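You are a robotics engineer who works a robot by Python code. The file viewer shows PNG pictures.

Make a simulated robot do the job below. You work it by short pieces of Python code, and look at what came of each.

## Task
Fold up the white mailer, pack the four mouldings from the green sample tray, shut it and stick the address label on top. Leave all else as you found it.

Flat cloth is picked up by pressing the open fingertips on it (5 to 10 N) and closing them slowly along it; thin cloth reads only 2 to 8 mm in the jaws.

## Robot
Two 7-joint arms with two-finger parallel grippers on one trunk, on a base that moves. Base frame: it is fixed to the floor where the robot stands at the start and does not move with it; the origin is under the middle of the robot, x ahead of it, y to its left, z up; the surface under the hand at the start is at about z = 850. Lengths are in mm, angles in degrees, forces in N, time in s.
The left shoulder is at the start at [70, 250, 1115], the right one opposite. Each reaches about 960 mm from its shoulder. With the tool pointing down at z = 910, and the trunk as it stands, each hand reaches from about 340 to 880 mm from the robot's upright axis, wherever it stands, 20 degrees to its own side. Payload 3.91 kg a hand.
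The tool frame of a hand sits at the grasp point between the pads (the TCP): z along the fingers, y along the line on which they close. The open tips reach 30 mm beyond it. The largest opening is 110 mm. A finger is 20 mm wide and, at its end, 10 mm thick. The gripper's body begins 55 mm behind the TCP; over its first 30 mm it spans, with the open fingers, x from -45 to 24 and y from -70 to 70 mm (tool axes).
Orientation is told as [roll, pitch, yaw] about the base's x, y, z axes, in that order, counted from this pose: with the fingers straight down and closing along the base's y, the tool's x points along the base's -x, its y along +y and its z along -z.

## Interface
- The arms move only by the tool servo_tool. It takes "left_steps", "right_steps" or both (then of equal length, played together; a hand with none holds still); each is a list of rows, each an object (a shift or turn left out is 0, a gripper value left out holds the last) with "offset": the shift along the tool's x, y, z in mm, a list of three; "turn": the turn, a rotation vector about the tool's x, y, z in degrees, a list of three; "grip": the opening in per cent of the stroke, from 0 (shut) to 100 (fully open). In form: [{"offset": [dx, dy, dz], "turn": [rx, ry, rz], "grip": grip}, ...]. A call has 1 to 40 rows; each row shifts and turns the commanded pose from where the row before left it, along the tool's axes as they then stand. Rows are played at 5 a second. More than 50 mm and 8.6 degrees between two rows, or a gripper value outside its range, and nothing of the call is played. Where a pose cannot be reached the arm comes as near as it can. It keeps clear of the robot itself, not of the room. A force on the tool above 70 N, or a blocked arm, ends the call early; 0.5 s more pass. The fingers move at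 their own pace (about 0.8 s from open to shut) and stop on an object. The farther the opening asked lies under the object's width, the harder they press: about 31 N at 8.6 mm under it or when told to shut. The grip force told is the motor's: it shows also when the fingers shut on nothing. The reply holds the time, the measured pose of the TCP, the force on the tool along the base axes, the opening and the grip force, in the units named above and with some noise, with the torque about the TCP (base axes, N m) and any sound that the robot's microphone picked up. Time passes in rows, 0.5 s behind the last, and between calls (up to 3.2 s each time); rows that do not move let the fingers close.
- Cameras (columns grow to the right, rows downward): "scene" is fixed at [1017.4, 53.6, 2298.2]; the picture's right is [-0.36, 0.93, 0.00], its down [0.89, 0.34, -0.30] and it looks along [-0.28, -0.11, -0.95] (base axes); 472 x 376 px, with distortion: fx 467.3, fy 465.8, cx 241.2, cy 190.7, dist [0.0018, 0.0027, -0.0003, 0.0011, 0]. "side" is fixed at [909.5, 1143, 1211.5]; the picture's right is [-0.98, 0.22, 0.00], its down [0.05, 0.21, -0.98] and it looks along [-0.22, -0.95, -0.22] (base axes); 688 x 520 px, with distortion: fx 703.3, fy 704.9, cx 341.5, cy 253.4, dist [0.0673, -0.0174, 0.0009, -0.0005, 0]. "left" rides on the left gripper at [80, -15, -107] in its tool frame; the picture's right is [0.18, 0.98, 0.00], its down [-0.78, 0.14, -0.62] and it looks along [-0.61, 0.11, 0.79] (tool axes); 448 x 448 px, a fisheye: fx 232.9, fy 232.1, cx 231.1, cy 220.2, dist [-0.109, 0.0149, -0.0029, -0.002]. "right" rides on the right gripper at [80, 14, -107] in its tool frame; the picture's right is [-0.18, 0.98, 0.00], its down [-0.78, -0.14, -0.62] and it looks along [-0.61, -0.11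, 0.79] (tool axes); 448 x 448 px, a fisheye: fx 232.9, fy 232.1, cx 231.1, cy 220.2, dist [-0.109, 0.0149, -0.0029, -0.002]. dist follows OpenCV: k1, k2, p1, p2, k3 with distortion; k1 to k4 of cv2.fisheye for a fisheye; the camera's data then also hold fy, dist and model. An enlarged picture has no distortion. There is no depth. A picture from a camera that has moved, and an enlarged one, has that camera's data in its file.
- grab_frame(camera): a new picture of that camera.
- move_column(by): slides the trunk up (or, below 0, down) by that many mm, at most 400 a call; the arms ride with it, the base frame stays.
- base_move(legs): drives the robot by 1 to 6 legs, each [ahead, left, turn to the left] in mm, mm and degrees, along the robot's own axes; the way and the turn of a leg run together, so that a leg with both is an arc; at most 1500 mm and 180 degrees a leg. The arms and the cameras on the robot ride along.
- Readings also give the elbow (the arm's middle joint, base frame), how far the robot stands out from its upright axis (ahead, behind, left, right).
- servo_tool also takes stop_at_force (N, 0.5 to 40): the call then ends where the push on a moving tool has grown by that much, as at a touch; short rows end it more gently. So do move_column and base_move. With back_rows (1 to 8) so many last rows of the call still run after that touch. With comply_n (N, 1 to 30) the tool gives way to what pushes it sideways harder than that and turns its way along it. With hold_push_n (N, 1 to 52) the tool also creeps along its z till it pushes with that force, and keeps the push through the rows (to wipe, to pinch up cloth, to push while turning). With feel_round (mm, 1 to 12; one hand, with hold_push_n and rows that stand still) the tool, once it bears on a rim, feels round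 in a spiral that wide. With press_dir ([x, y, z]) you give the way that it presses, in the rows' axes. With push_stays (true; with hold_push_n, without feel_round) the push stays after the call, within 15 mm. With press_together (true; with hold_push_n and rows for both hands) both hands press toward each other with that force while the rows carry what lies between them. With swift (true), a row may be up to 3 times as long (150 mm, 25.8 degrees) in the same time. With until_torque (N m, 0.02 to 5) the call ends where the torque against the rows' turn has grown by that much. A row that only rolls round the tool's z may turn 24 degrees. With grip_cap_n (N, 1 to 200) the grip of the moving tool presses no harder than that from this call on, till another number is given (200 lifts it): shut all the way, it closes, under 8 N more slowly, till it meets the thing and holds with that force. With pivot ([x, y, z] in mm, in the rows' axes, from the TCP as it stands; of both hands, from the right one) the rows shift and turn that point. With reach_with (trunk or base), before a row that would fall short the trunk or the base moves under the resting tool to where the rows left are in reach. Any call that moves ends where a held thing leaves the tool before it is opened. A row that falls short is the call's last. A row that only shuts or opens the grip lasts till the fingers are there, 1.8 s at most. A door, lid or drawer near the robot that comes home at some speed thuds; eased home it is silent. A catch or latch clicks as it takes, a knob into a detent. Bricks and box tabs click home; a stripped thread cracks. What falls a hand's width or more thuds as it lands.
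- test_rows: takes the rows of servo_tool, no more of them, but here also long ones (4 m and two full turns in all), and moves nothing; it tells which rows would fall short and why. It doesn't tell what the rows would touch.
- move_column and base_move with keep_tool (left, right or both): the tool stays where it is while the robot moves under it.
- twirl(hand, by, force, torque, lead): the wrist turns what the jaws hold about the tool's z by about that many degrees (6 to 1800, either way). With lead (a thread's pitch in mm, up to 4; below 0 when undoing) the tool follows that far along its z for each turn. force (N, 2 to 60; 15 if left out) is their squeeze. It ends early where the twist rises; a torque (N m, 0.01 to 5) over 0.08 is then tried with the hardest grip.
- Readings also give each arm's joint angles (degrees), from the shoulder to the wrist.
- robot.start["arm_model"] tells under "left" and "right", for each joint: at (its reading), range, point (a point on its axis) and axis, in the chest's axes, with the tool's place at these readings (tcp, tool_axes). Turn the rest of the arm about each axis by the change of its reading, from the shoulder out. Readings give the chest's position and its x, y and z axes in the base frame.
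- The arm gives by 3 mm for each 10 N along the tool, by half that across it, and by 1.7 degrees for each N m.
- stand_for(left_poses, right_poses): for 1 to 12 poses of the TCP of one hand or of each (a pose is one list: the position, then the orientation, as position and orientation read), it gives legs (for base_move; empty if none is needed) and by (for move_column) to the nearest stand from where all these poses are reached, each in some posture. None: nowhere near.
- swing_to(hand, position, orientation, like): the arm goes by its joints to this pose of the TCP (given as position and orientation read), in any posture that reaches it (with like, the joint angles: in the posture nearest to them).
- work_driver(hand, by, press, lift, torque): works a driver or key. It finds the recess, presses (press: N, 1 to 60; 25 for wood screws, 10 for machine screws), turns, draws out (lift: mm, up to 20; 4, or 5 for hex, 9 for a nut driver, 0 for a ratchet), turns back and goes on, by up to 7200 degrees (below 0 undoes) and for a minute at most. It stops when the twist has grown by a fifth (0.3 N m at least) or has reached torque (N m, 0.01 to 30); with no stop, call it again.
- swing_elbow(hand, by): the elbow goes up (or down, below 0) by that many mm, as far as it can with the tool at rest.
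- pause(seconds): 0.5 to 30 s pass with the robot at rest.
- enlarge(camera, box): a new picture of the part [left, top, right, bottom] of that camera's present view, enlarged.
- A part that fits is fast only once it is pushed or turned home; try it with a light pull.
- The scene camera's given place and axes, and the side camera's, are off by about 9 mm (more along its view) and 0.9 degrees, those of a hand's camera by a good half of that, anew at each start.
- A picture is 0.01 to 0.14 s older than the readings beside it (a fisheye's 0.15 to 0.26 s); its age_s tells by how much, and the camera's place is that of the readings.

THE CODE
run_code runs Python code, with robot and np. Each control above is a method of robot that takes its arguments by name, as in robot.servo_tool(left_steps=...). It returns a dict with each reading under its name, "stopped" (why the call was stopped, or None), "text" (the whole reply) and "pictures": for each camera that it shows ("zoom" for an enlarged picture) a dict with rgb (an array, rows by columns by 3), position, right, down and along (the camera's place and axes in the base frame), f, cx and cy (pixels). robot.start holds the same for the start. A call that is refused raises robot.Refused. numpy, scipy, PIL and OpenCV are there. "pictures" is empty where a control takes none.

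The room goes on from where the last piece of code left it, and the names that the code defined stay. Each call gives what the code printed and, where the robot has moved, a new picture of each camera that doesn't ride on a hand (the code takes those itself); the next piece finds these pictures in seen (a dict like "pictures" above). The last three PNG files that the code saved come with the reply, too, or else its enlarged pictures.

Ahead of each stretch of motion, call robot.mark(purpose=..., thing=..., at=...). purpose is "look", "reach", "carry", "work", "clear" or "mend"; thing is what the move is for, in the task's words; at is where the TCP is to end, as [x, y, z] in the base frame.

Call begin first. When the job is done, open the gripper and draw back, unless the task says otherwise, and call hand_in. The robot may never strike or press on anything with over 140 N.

Request:
begin()

```text
The code runs in /workdir/runs/start0.
time: 0.0
left_position: [532.2, 109.1, 1103.4]
left_orientation: [0.0, 0.1, 0.0]
left_contact_force: [0.0, -0.2, 0.3]
left_wrist_torque: [-0.01, -0.01, 0.0]
left_finger_gap: 109.9
left_gripper_force: 0.1
left_joint angles: [91.7, 29.1, -64.4, 103.1, -82.2, 115.2, -104.0]
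left_elbow: [428.9, 426.5, 1133.5]
right_position: [497.7, -293.5, 1160.6]
right_orientation: [0.0, 0.2, 0.0]
right_contact_force: [-0.4, 0.2, -1.1]
right_wrist_torque: [0.01, -0.01, 0.02]
right_finger_gap: 110.0
right_gripper_force: 0.0
right_joint angles: [106.3, 54.9, -73.0, 107.7, -70.5, 115.2, -121.4]
right_elbow: [303.7, -564.7, 1191.5]
trunk travel left (down, up): [-550.0, 390.0]
robot x, y, heading: [2.6, 4.2, 0.1]
stands out: [580.0, 290.0, 507.0, 647.0]
chest position: [4.5, -0.5, 1114.2]
chest axes: [[1.0, 0.0, -0.0039], [0.0, 1.0, 0.0007], [0.0039, -0.0007, 1.0]]
at 0 s; pictures: scene, side
```

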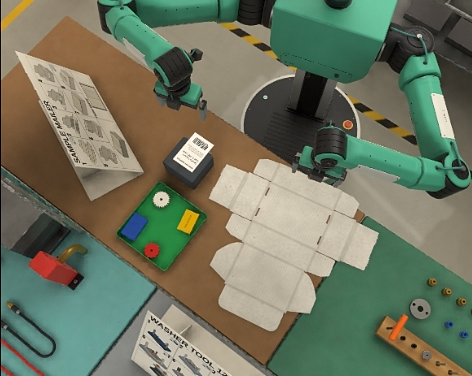

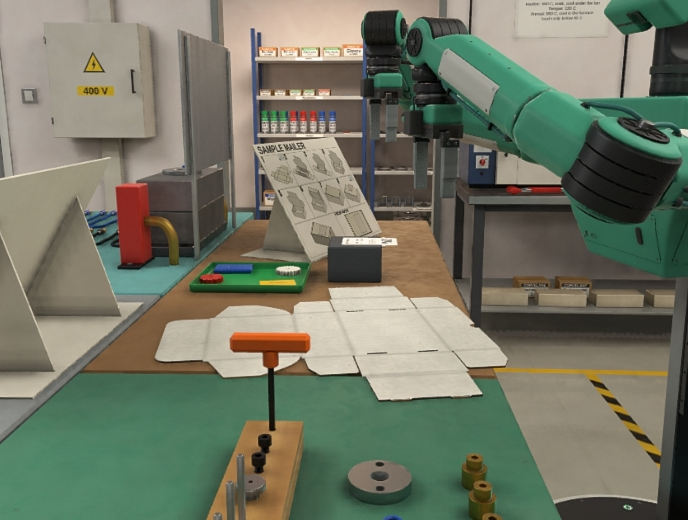

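```python
from PIL import Image
print(robot.start.keys())
print(robot.start['arm_model'])
def save(p,name,s=1):
    im=Image.fromarray(p['rgb'])
    if s!=1: im=im.resize((int(im.width*s),int(im.height*s)),Image.LANCZOS)
    im.save(name)
z1=robot.enlarge(camera='side',box=[245,130,395,270]); save(z1['pictures']['zoom'],'a.png')
z2=robot.enlarge(camera='scene',box=[195,145,390,340]); save(z2['pictures']['zoom'],'b.png')
z3=robot.enlarge(camera='scene',box=[5,40,165,210]); save(z3['pictures']['zoom'],'c.png')
for z in (z1,z2,z3):
    p=z['pictures']['zoom']; print({k:(v if k!='rgb' else v.shape) for k,v in p.items()})
print(z1['text'])
```

```text
dict_keys(['stopped', 'text', 'time', 'left_position', 'left_orientation', 'left_contact_force', 'left_wrist_torque', 'left_finger_gap', 'left_gripper_force', 'left_joint angles', 'left_elbow', 'right_position', 'right_orientation', 'right_contact_force', 'right_wrist_torque', 'right_finger_gap', 'right_gripper_force', 'right_joint angles', 'right_elbow', 'trunk travel left (down, up)', 'robot x, y, heading', 'stands out', 'chest position', 'chest axes', 'pictures', 'arm_model'])
{'left': {'at': [91.65, 29.15, -64.43, 103.14, -82.2, 115.23, -103.95], 'range': [[-66.0, 170.0], [-23.0, 147.0], [-147.0, 147.0], [2.0, 144.0], [-164.0, 164.0], [-115.0, 115.0], [-172.0, 172.0]], 'point': [[65.6, 175.2, 0.5], [65.6, 250.8, 0.4], [170.4, 309.2, 3.8], [423.3, 429.9, 20.7], [467.7, 331.8, 73.9], [521.9, 111.0, 181.7], [522.3, 111.0, 126.7]], 'axis': [[0.0, -1.0, 0.0007], [-0.0328, 0.0007, 0.9995], [-0.8729, -0.4871, -0.0283], [0.2397, -0.3776, -0.8944], [-0.2154, 0.8776, -0.4283], [0.9704, 0.2413, 0.0064], [-0.0068, 0.0007, 1.0]], 'slides': [False, False, False, False, False, False, False], 'tcp': [523.2, 110.9, -8.3], 'tool_axes': [[-1.0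, -0.0002, -0.0068], [-0.0002, 1.0, -0.0007], [0.0068, -0.0007, -1.0]]}, 'right': {'at': [106.26, 54.89, -73.0, 107.66, -70.46, 115.22, -121.42], 'range': [[-66.0, 170.0], [-23.0, 147.0], [-147.0, 147.0], [2.0, 144.0], [-164.0, 164.0], [-115.0, 115.0], [-172.0, 172.0]], 'point': [[65.6, -173.6, 0.7], [65.6, -249.2, 0.8], [131.8, -347.4, 20.4], [299.6, -565.4, 76.3], [369.6, -486.2, 133.2], [487.5, -291.8, 241.0], [487.9, -291.8, 186.0]], 'axis': [[0.0, -1.0, 0.0007], [0.2837, -0.0007, -0.9589], [0.5515, -0.8179, 0.1637], [-0.5006, -0.1676, 0.8493], [0.4685, 0.7725, 0.4286], [-0.8535, 0.5211, -0.0064], [0.0069, -0.001, -1.0]], 'slides': [False, False, False, False, False, False, False], 'tcp': [488.8, -292.0, 51.1], 'tool_axes': [[-1.0, -0.0003, -0.0069], [-0.0003, 1.0, -0.001], [0.0069, -0.001, -1.0]]}}
{'position': array([ 909.5, 1143. , 1211.5]), 'right': array([-0.9751,  0.2219,  0.    ]), 'down': array([ 0.0481,  0.2116, -0.9762]), 'along': array([-0.2166, -0.9518, -0.217 ]), 'f': 2601.1, 'cx': 423.2, 'cy': 454.5, 'age_s': 0.136, 'rgb': (516, 688, 3)}
{'position': array([1017.4,   53.6, 2298.2]), 'right': array([-0.3577,  0.9338,  0.    ]), 'down': array([ 0.8915,  0.3415, -0.2976]), 'along': array([-0.2779, -0.1064, -0.9547]), 'f': 898.8, 'cx': 137.5, 'cy': 88.1, 'age_s': 0.128, 'rgb': (376, 472, 3)}
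{'position': array([1017.4,   53.6, 2298.2]), 'right': array([-0.3577,  0.9338,  0.    ]), 'down': array([ 0.8915,  0.3415, -0.2976]), 'along': array([-0.2779, -0.1064, -0.9547]), 'f': 1031.0, 'cx': 531.9, 'cy': 333.5, 'age_s': 0.128, 'rgb': (376, 472, 3)}
3.70 times; it has an f, cx and cy of its own
at 0 s; pictures: a.png, b.png, c.png
```

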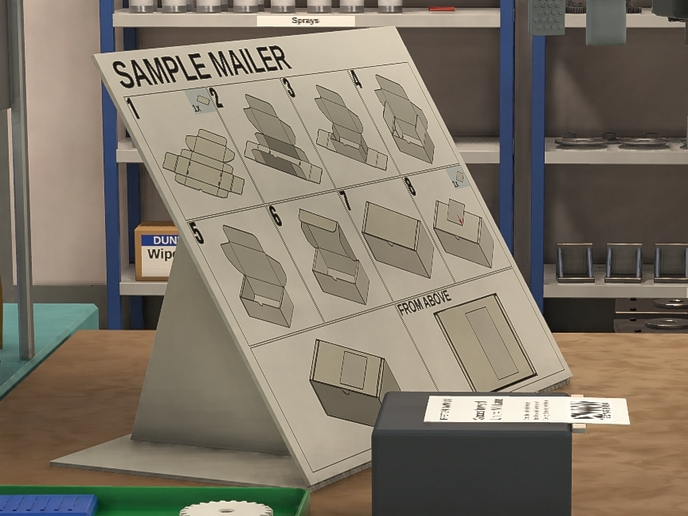

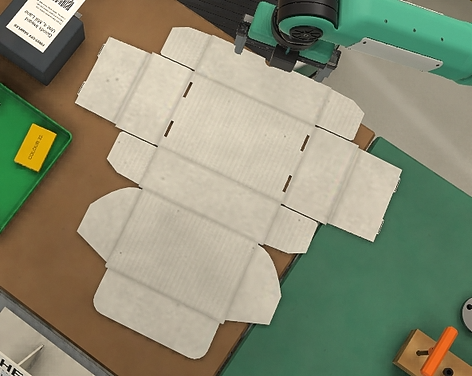

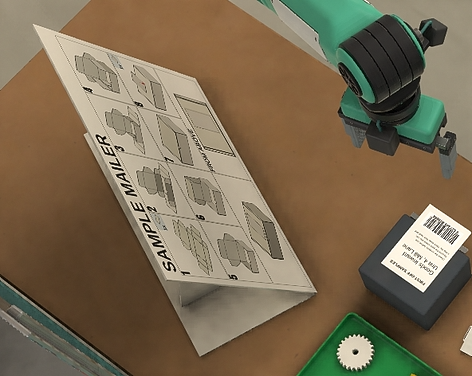

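```python
z1=robot.enlarge(camera='side',box=[270,143,350,200]); save(z1['pictures']['zoom'],'a.png',1.6)
z2=robot.enlarge(camera='side',box=[275,180,375,250]); save(z2['pictures']['zoom'],'b.png',1.6)
l=robot.grab_frame(camera='left'); r=robot.grab_frame(camera='right')
im=np.hstack([l['pictures']['left']['rgb'],r['pictures']['right']['rgb']])
Image.fromarray(im).resize((1792,896),Image.LANCZOS).save('c.png')
print({k:(v if k!='rgb' else v.shape) for k,v in l['pictures']['left'].items()})
print({k:(v if k!='rgb' else v.shape) for k,v in robot.start['pictures']['scene'].items()})
```

```text
{'position': array([ 450.2,   95. , 1209.8]), 'right': array([-1.784e-01,  9.840e-01,  3.000e-04]), 'down': array([0.7761, 0.1404, 0.6148]), 'along': array([ 0.6049,  0.1098, -0.7886]), 'f': 232.9, 'cx': 231.1, 'cy': 220.2, 'fy': 232.1, 'dist': array([-0.109 ,  0.0149, -0.0029, -0.002 ]), 'model': 'fisheye', 'age_s': 0.225, 'rgb': (448, 448, 3)}
{'position': array([1017.4,   53.6, 2298.2]), 'right': array([-0.3577,  0.9338,  0.    ]), 'down': array([ 0.8915,  0.3415, -0.2976]), 'along': array([-0.2779, -0.1064, -0.9547]), 'f': 467.3, 'cx': 241.2, 'cy': 190.7, 'fy': 465.8, 'dist': array([ 0.0018,  0.0027, -0.0003,  0.0011,  0.    ]), 'model': 'radial', 'age_s': 0.128, 'rgb': (376, 472, 3)}
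at 0 s; pictures: a.png, b.png, c.png
```

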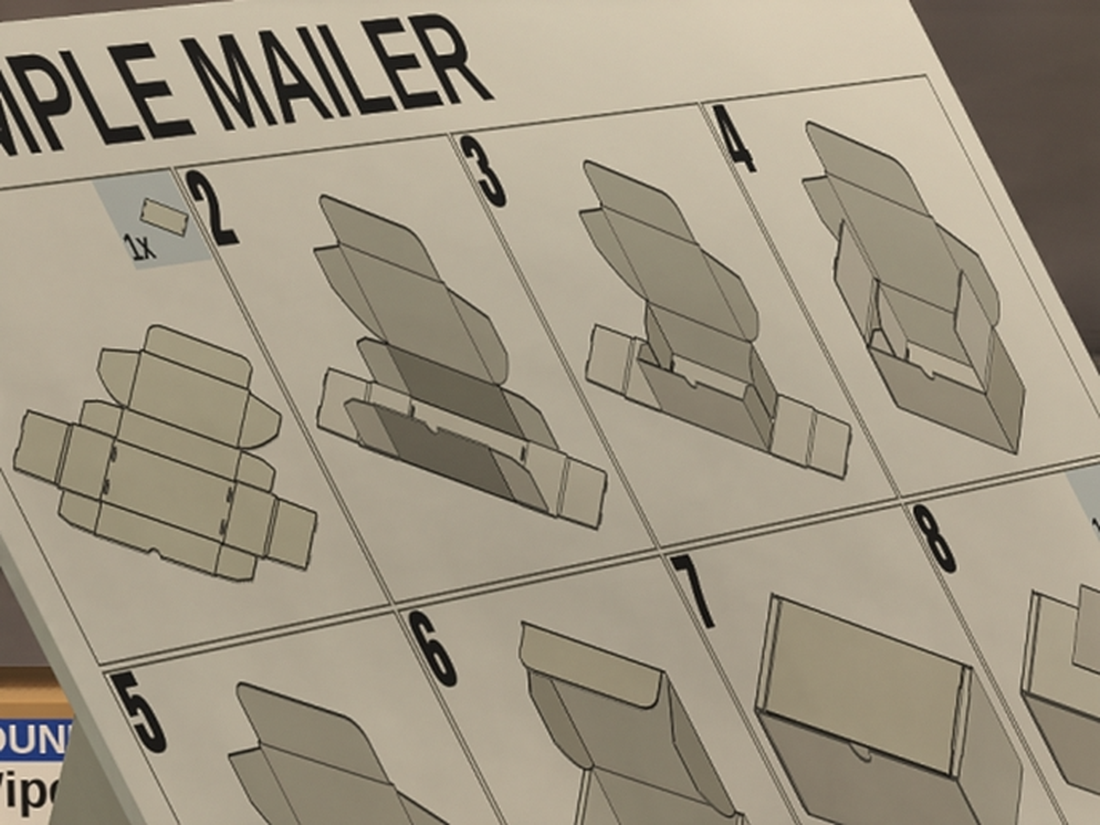

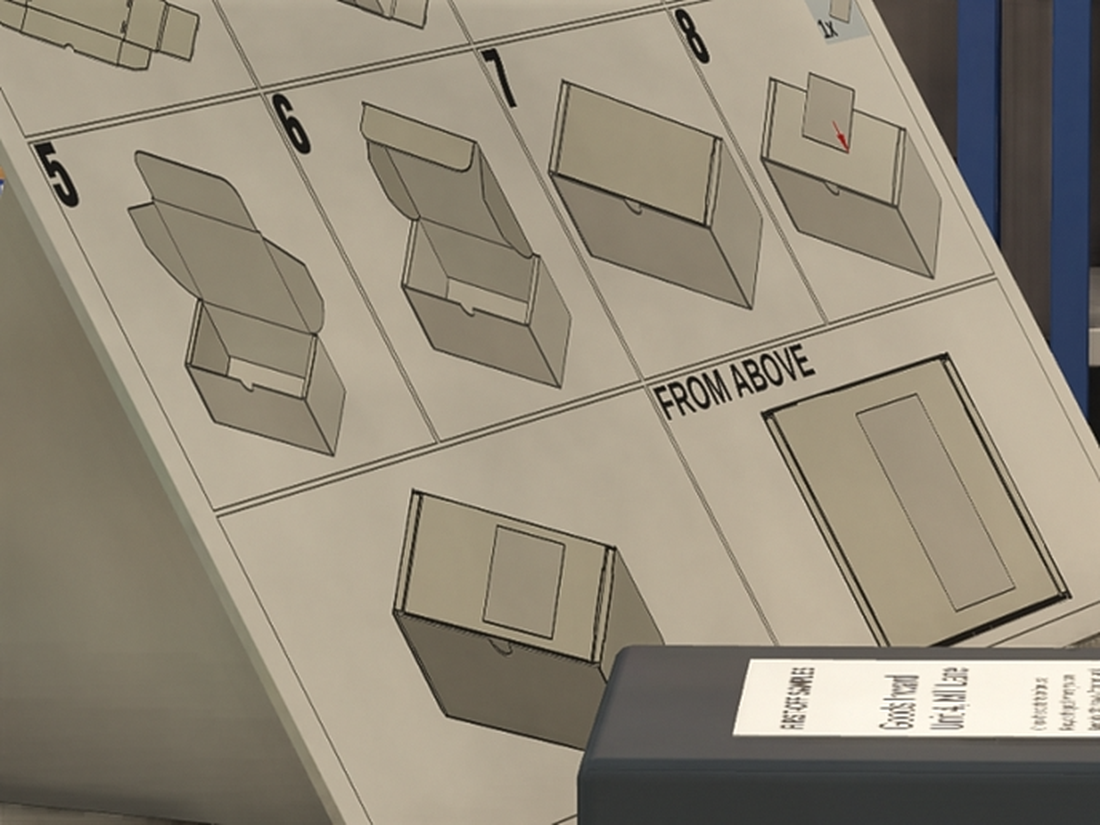

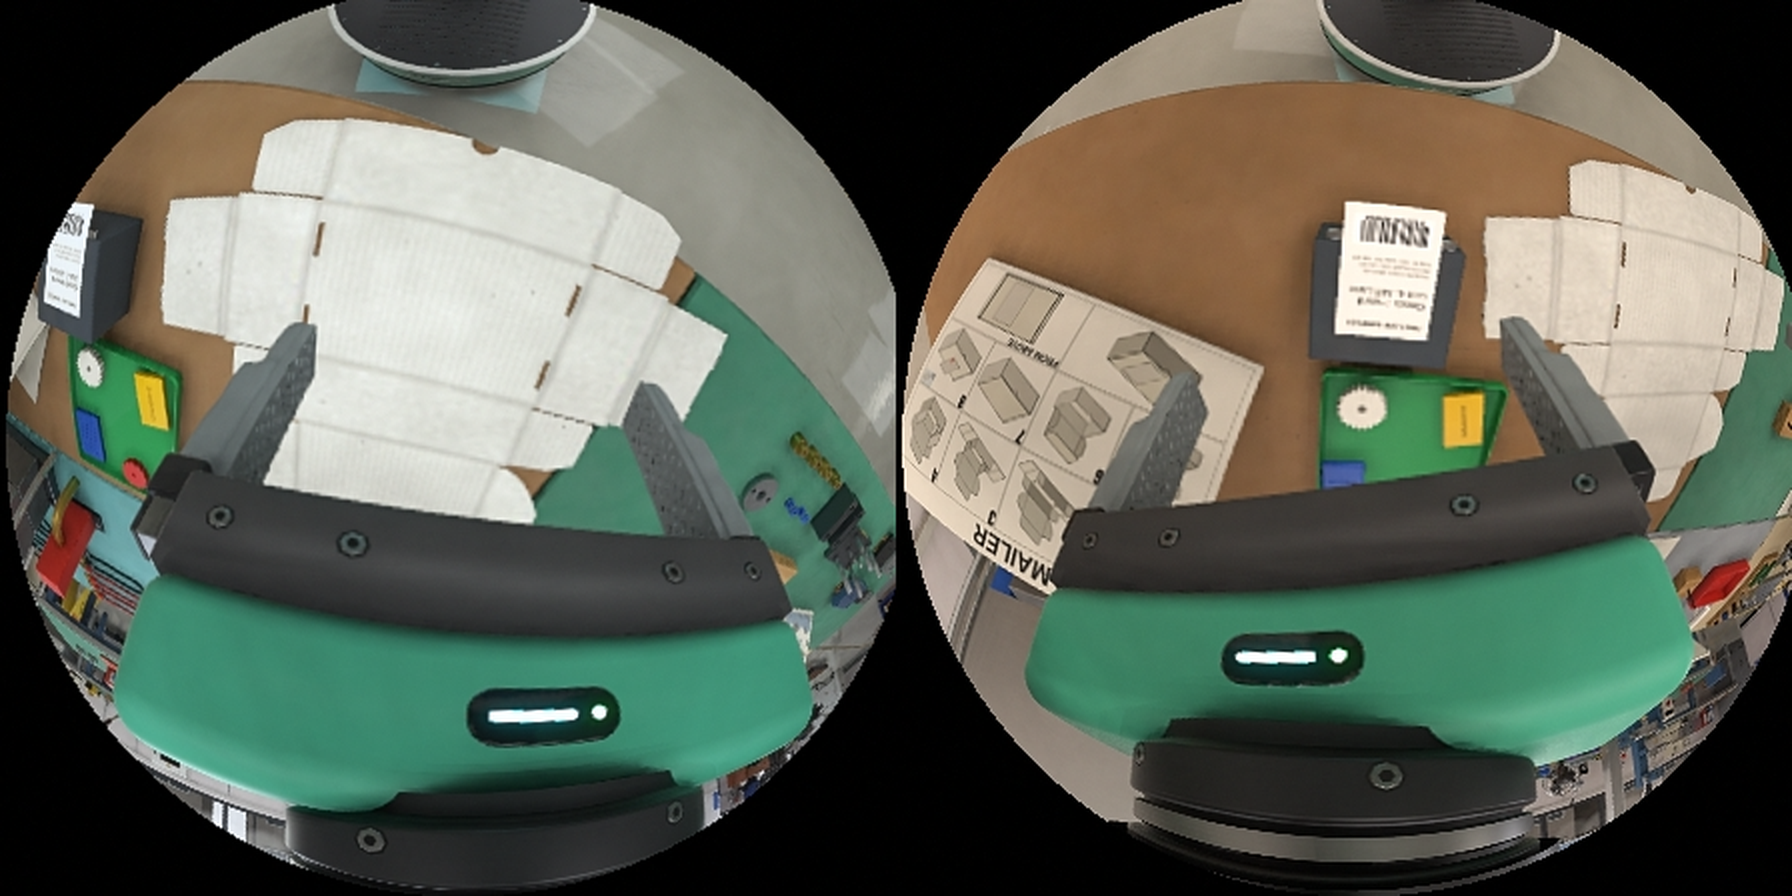

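```python
import cv2
from scipy.spatial.transform import Rotation as Rot
def camR(p):
    R=np.array([p['right'],p['down'],p['along']],float)
    return R
def proj(p,P):
    P=np.asarray(P,float); sh=P.shape[:-1]
    X=(P.reshape(-1,3)-p['position'])@camR(p).T
    fx=p['f']; fy=p.get('fy',fx); m=p.get('model')
    if m=='fisheye':
        r=np.hypot(X[:,0],X[:,1]); th=np.arctan2(r,X[:,2]); k=p['dist']
        td=th*(1+k[0]*th**2+k[1]*th**4+k[2]*th**6+k[3]*th**8)
        s=td/np.maximum(r,1e-9); u=X[:,0]*s; v=X[:,1]*s
        u[th>1.45]=1e3
    else:
        u=X[:,0]/X[:,2]; v=X[:,1]/X[:,2]
        if m=='radial':
            k1,k2,p1,p2,k3=p['dist']; r2=u*u+v*v; d=1+k1*r2+k2*r2**2+k3*r2**3
            u,v=u*d+2*p1*u*v+p2*(r2+2*u*u), v*d+p1*(r2+2*v*v)+2*p2*u*v
        u[X[:,2]<=0]=1e3
    return np.stack([fx*u+p['cx'],fy*v+p['cy']],-1).reshape(sh+(2,))
def ray(p,uv):
    fx=p['f']; fy=p.get('fy',fx); m=p.get('model')
    u=(uv[0]-p['cx'])/fx; v=(uv[1]-p['cy'])/fy
    if m=='fisheye':
        td=np.hypot(u,v); k=p['dist']; th=td
        for _ in range(30):
            th=th-(th*(1+k[0]*th**2+k[1]*th**4+k[2]*th**6+k[3]*th**8)-td)/(1+3*k[0]*th**2+5*k[1]*th**4+7*k[2]*th**6+9*k[3]*th**8)
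        d=np.array([np.sin(th)*u/max(td,1e-9),np.sin(th)*v/max(td,1e-9),np.cos(th)])
    else:
        if m=='radial':
            q=cv2.undistortPoints(np.array([[uv]],float),np.array([[fx,0,p['cx']],[0,fy,p['cy']],[0,0,1]]),np.array(p['dist']))
            u,v=q[0,0]
        d=np.array([u,v,1.])
    d=camR(p).T@d
    return d/np.linalg.norm(d)
def onz(p,uv,z=850):
    d=ray(p,uv); return p['position']+d*(z-p['position'][2])/d[2]
def tri(pairs):
    A=np.zeros((3,3)); b=np.zeros(3)
    for p,uv in pairs:
        d=ray(p,uv); M=np.eye(3)-np.outer(d,d); A+=M; b+=M@p['position']
    X=np.linalg.solve(A,b)
    res=[np.linalg.norm(np.cross(X-p['position'],ray(p,uv))) for p,uv in pairs]
    return X,res
def ortho(p,x0,x1,y0,y1,z=852,s=2,grid=50):
    # image: up = +x, left = +y
    H=int((x1-x0)*s); W=int((y1-y0)*s)
    xs=x1-np.arange(H)/s; ys=y1-np.arange(W)/s
    X,Y=np.meshgrid(xs,ys,indexing='ij')
    uv=proj(p,np.stack([X,Y,np.full_like(X,z)],-1)).astype(np.float32)
    im=cv2.remap(p['rgb'],uv[...,0],uv[...,1],cv2.INTER_CUBIC)
    if grid:
        ov=im.copy()
        for x in range(int(np.ceil(x0/grid))*grid,int(x1)+1,grid):
            r=int((x1-x)*s); cv2.line(ov,(0,r),(W,r),(0,0,255),1); cv2.putText(im,str(x),(2,r-2),0,0.45,(255,255,0),1);cv2.putText(ov,str(x),(2,r-2),0,0.45,(255,255,0),1)
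        for y in range(int(np.ceil(y0/grid))*grid,int(y1)+1,grid):
            c=int((y1-y)*s); cv2.line(ov,(c,0),(c,H),(0,0,255),1); cv2.putText(im,str(y),(c+2,12),0,0.45,(255,255,0),1);cv2.putText(ov,str(y),(c+2,12),0,0.45,(255,255,0),1)
        im=(0.7*im+0.3*ov).astype(np.uint8)
    return im
def sv(im,n): Image.fromarray(im).save(n)
L0=l['pictures']['left']; R0=r['pictures']['right']
zs=robot.enlarge(camera='scene',box=[195,145,390,340])['pictures']['zoom']
sv(ortho(zs,360,900,-250,400,s=2),'a.png')
sv(ortho(L0,360,900,-250,400,s=2),'b.png')
zd=robot.enlarge(camera='side',box=[145,230,520,420])['pictures']['zoom']
sv(ortho(zd,360,900,-250,400,s=2),'c.png')
```

```text
at 0 s; pictures: a.png, b.png, c.png
```

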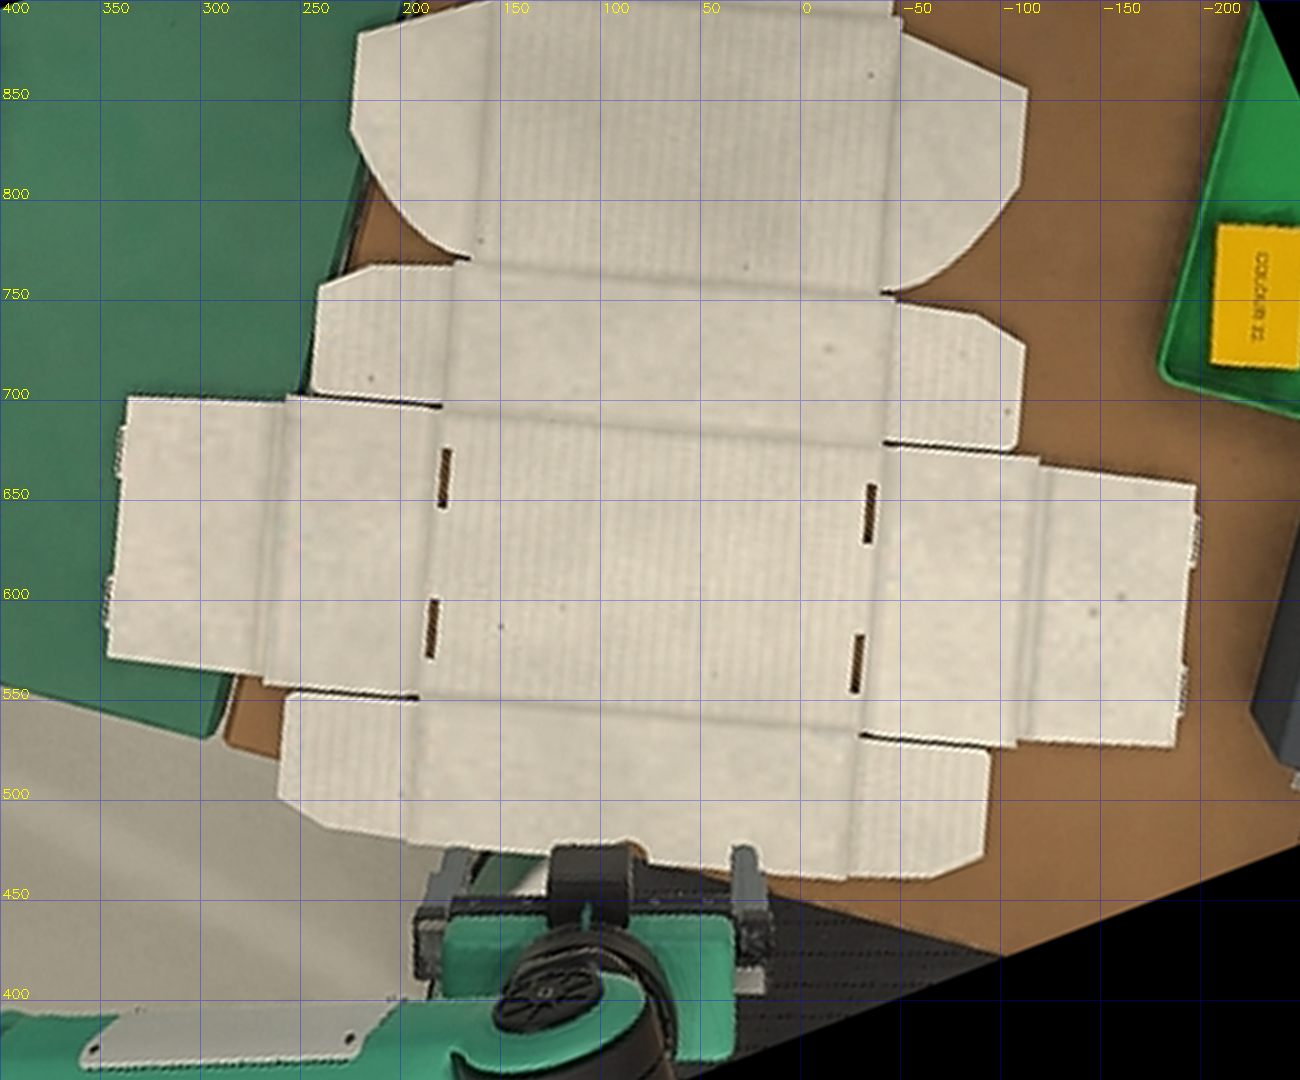

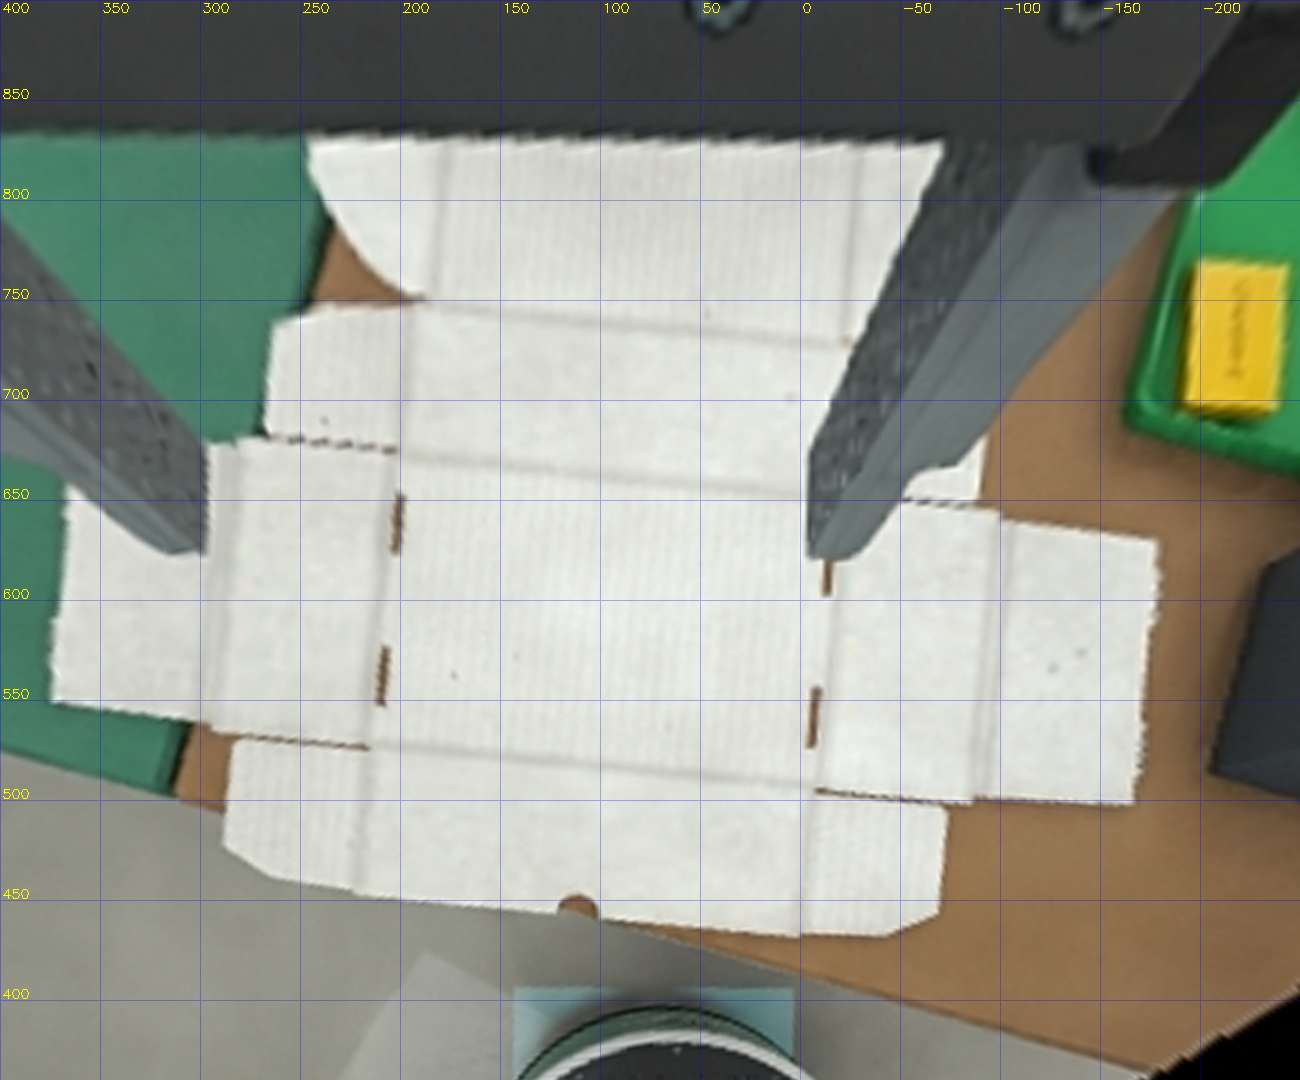

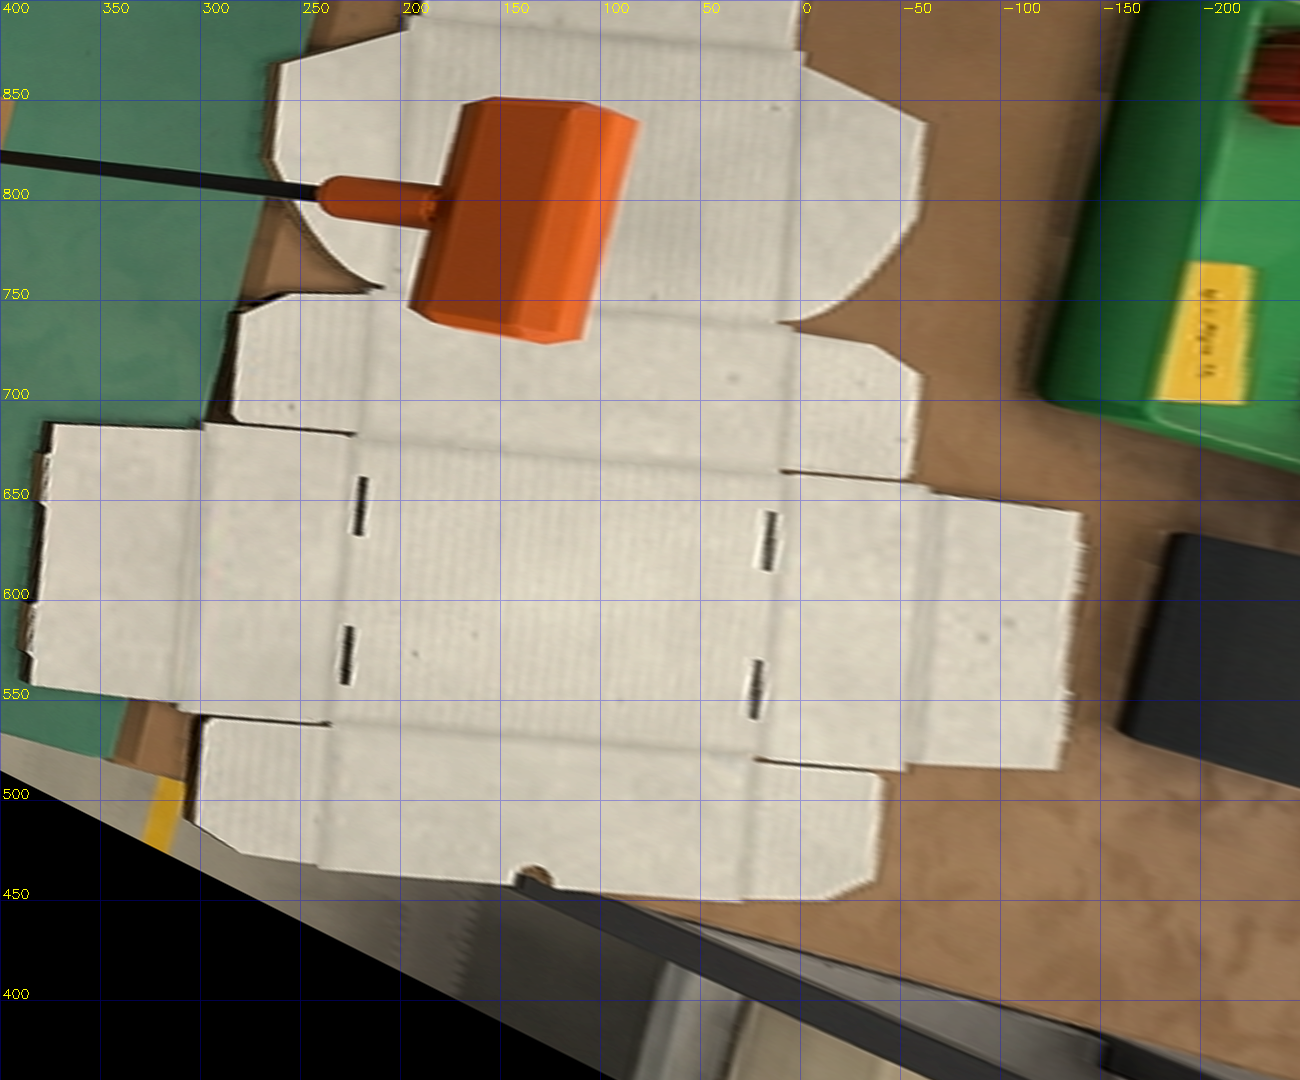

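```python
Z={}
def zoom(cam,box,name=None,s=1):
    p=robot.enlarge(camera=cam,box=box)['pictures']['zoom']
    if name: save(p,name,s)
    return p
Z['s1']=zoom('side',[350,320,520,420],'a.png',2)
Z['s2']=zoom('side',[145,290,335,400],'b.png',2)
Z['s3']=zoom('side',[300,265,480,345],'c.png',2)
```

```text
at 0 s; pictures: a.png, b.png, c.png
```

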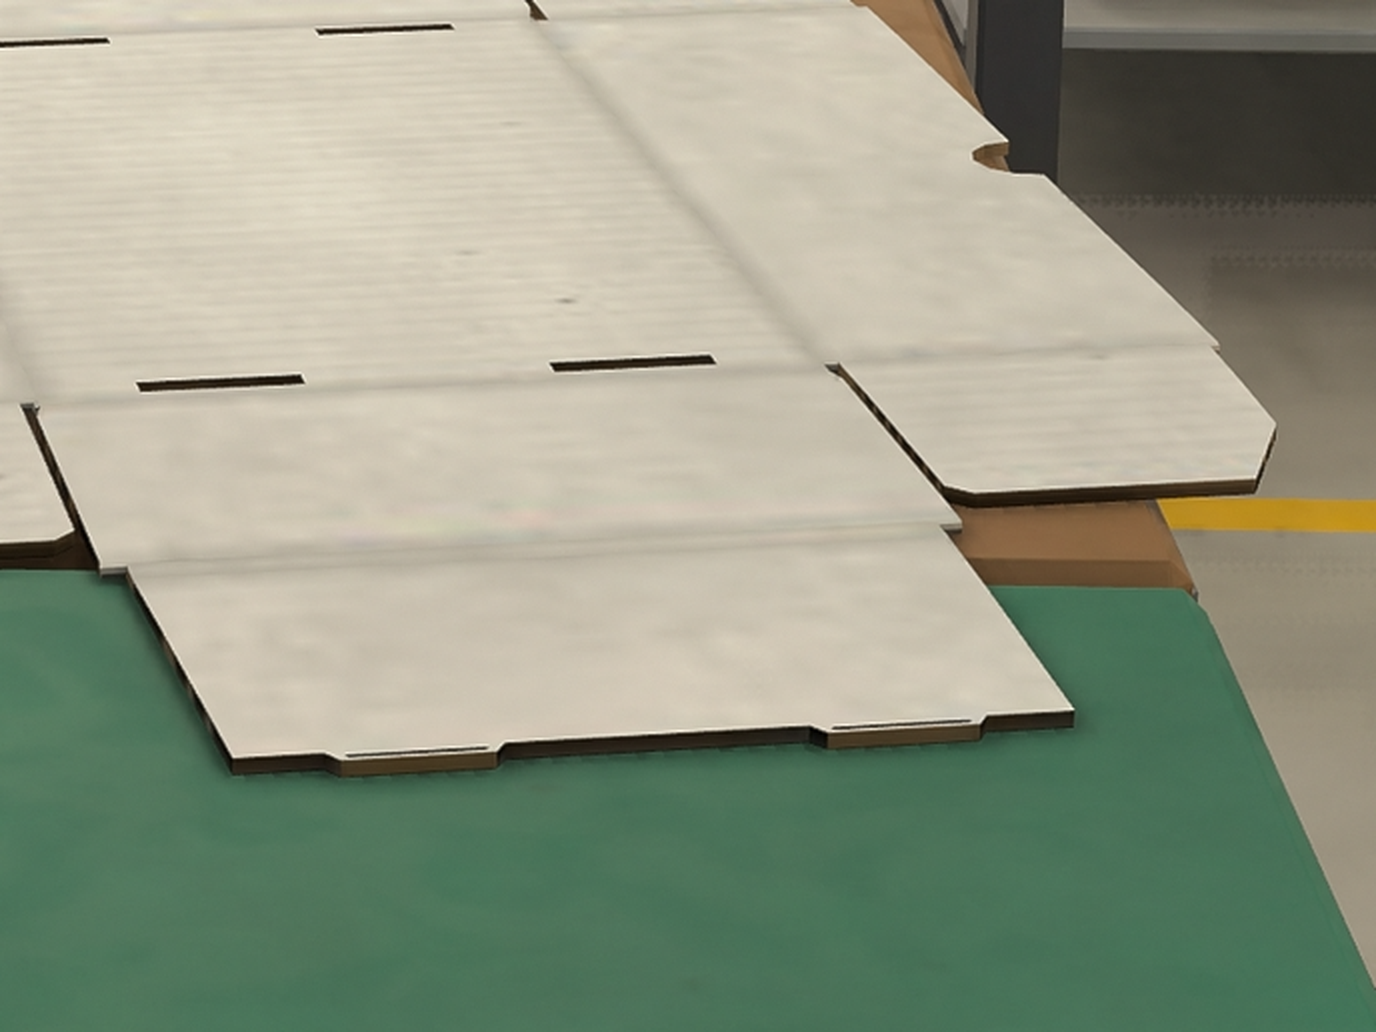

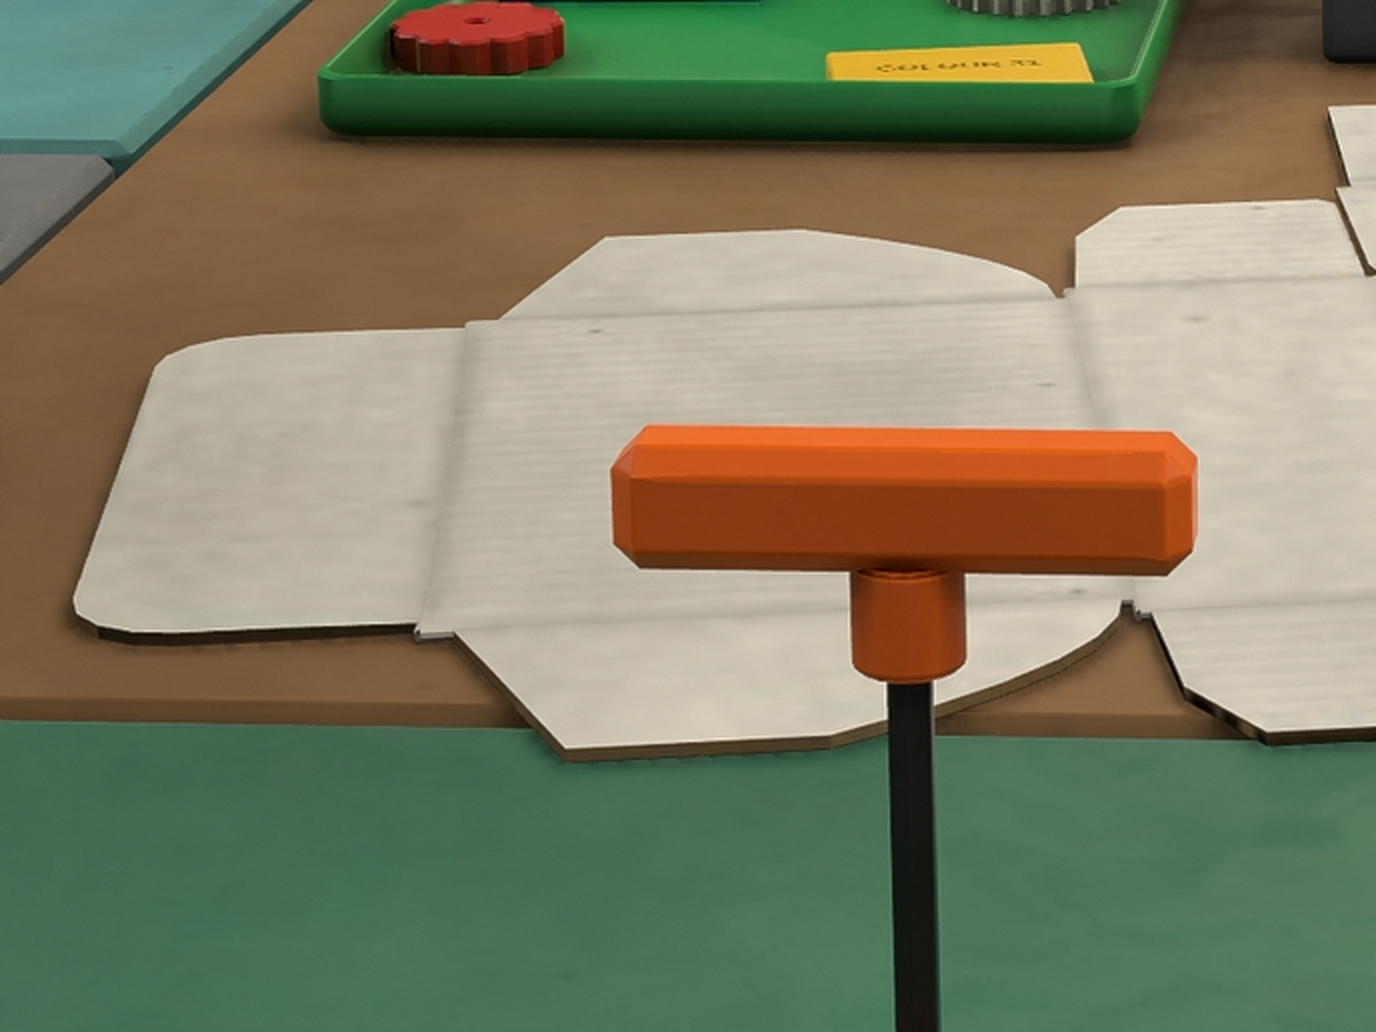

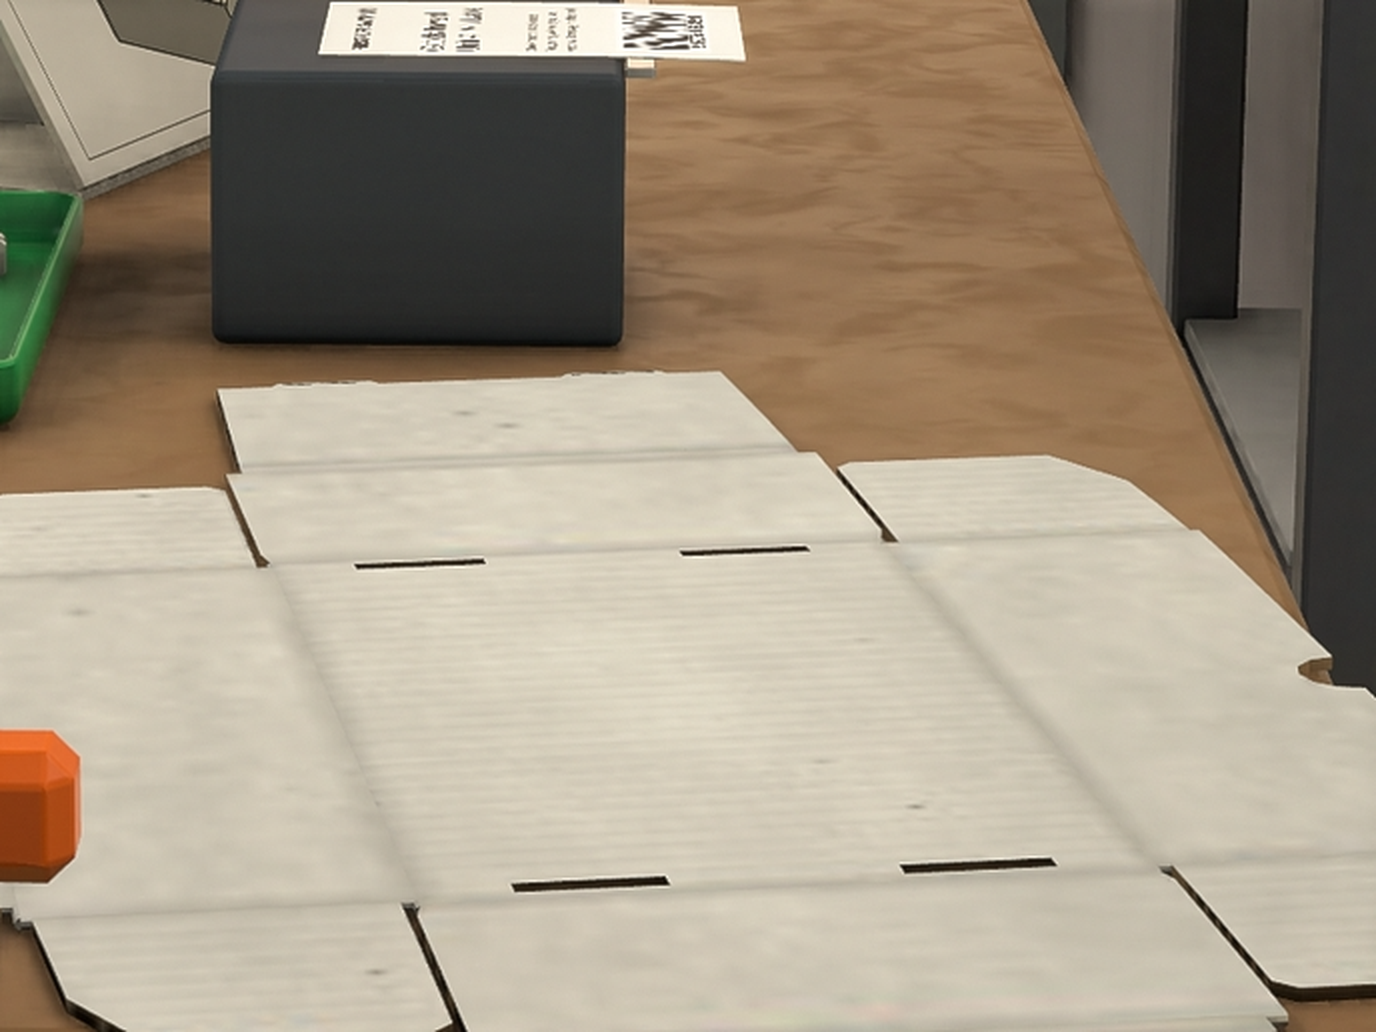

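```python
Z['g_side']=zoom('side',[350,60,490,210],'a.png',2)
Z['g_sc1']=zoom('scene',[280,125,360,195],'b.png',2.5)
Z['g_sc2']=zoom('scene',[140,60,220,130],'c.png',2.5)
```

```text
at 0 s; pictures: a.png, b.png, c.png
```

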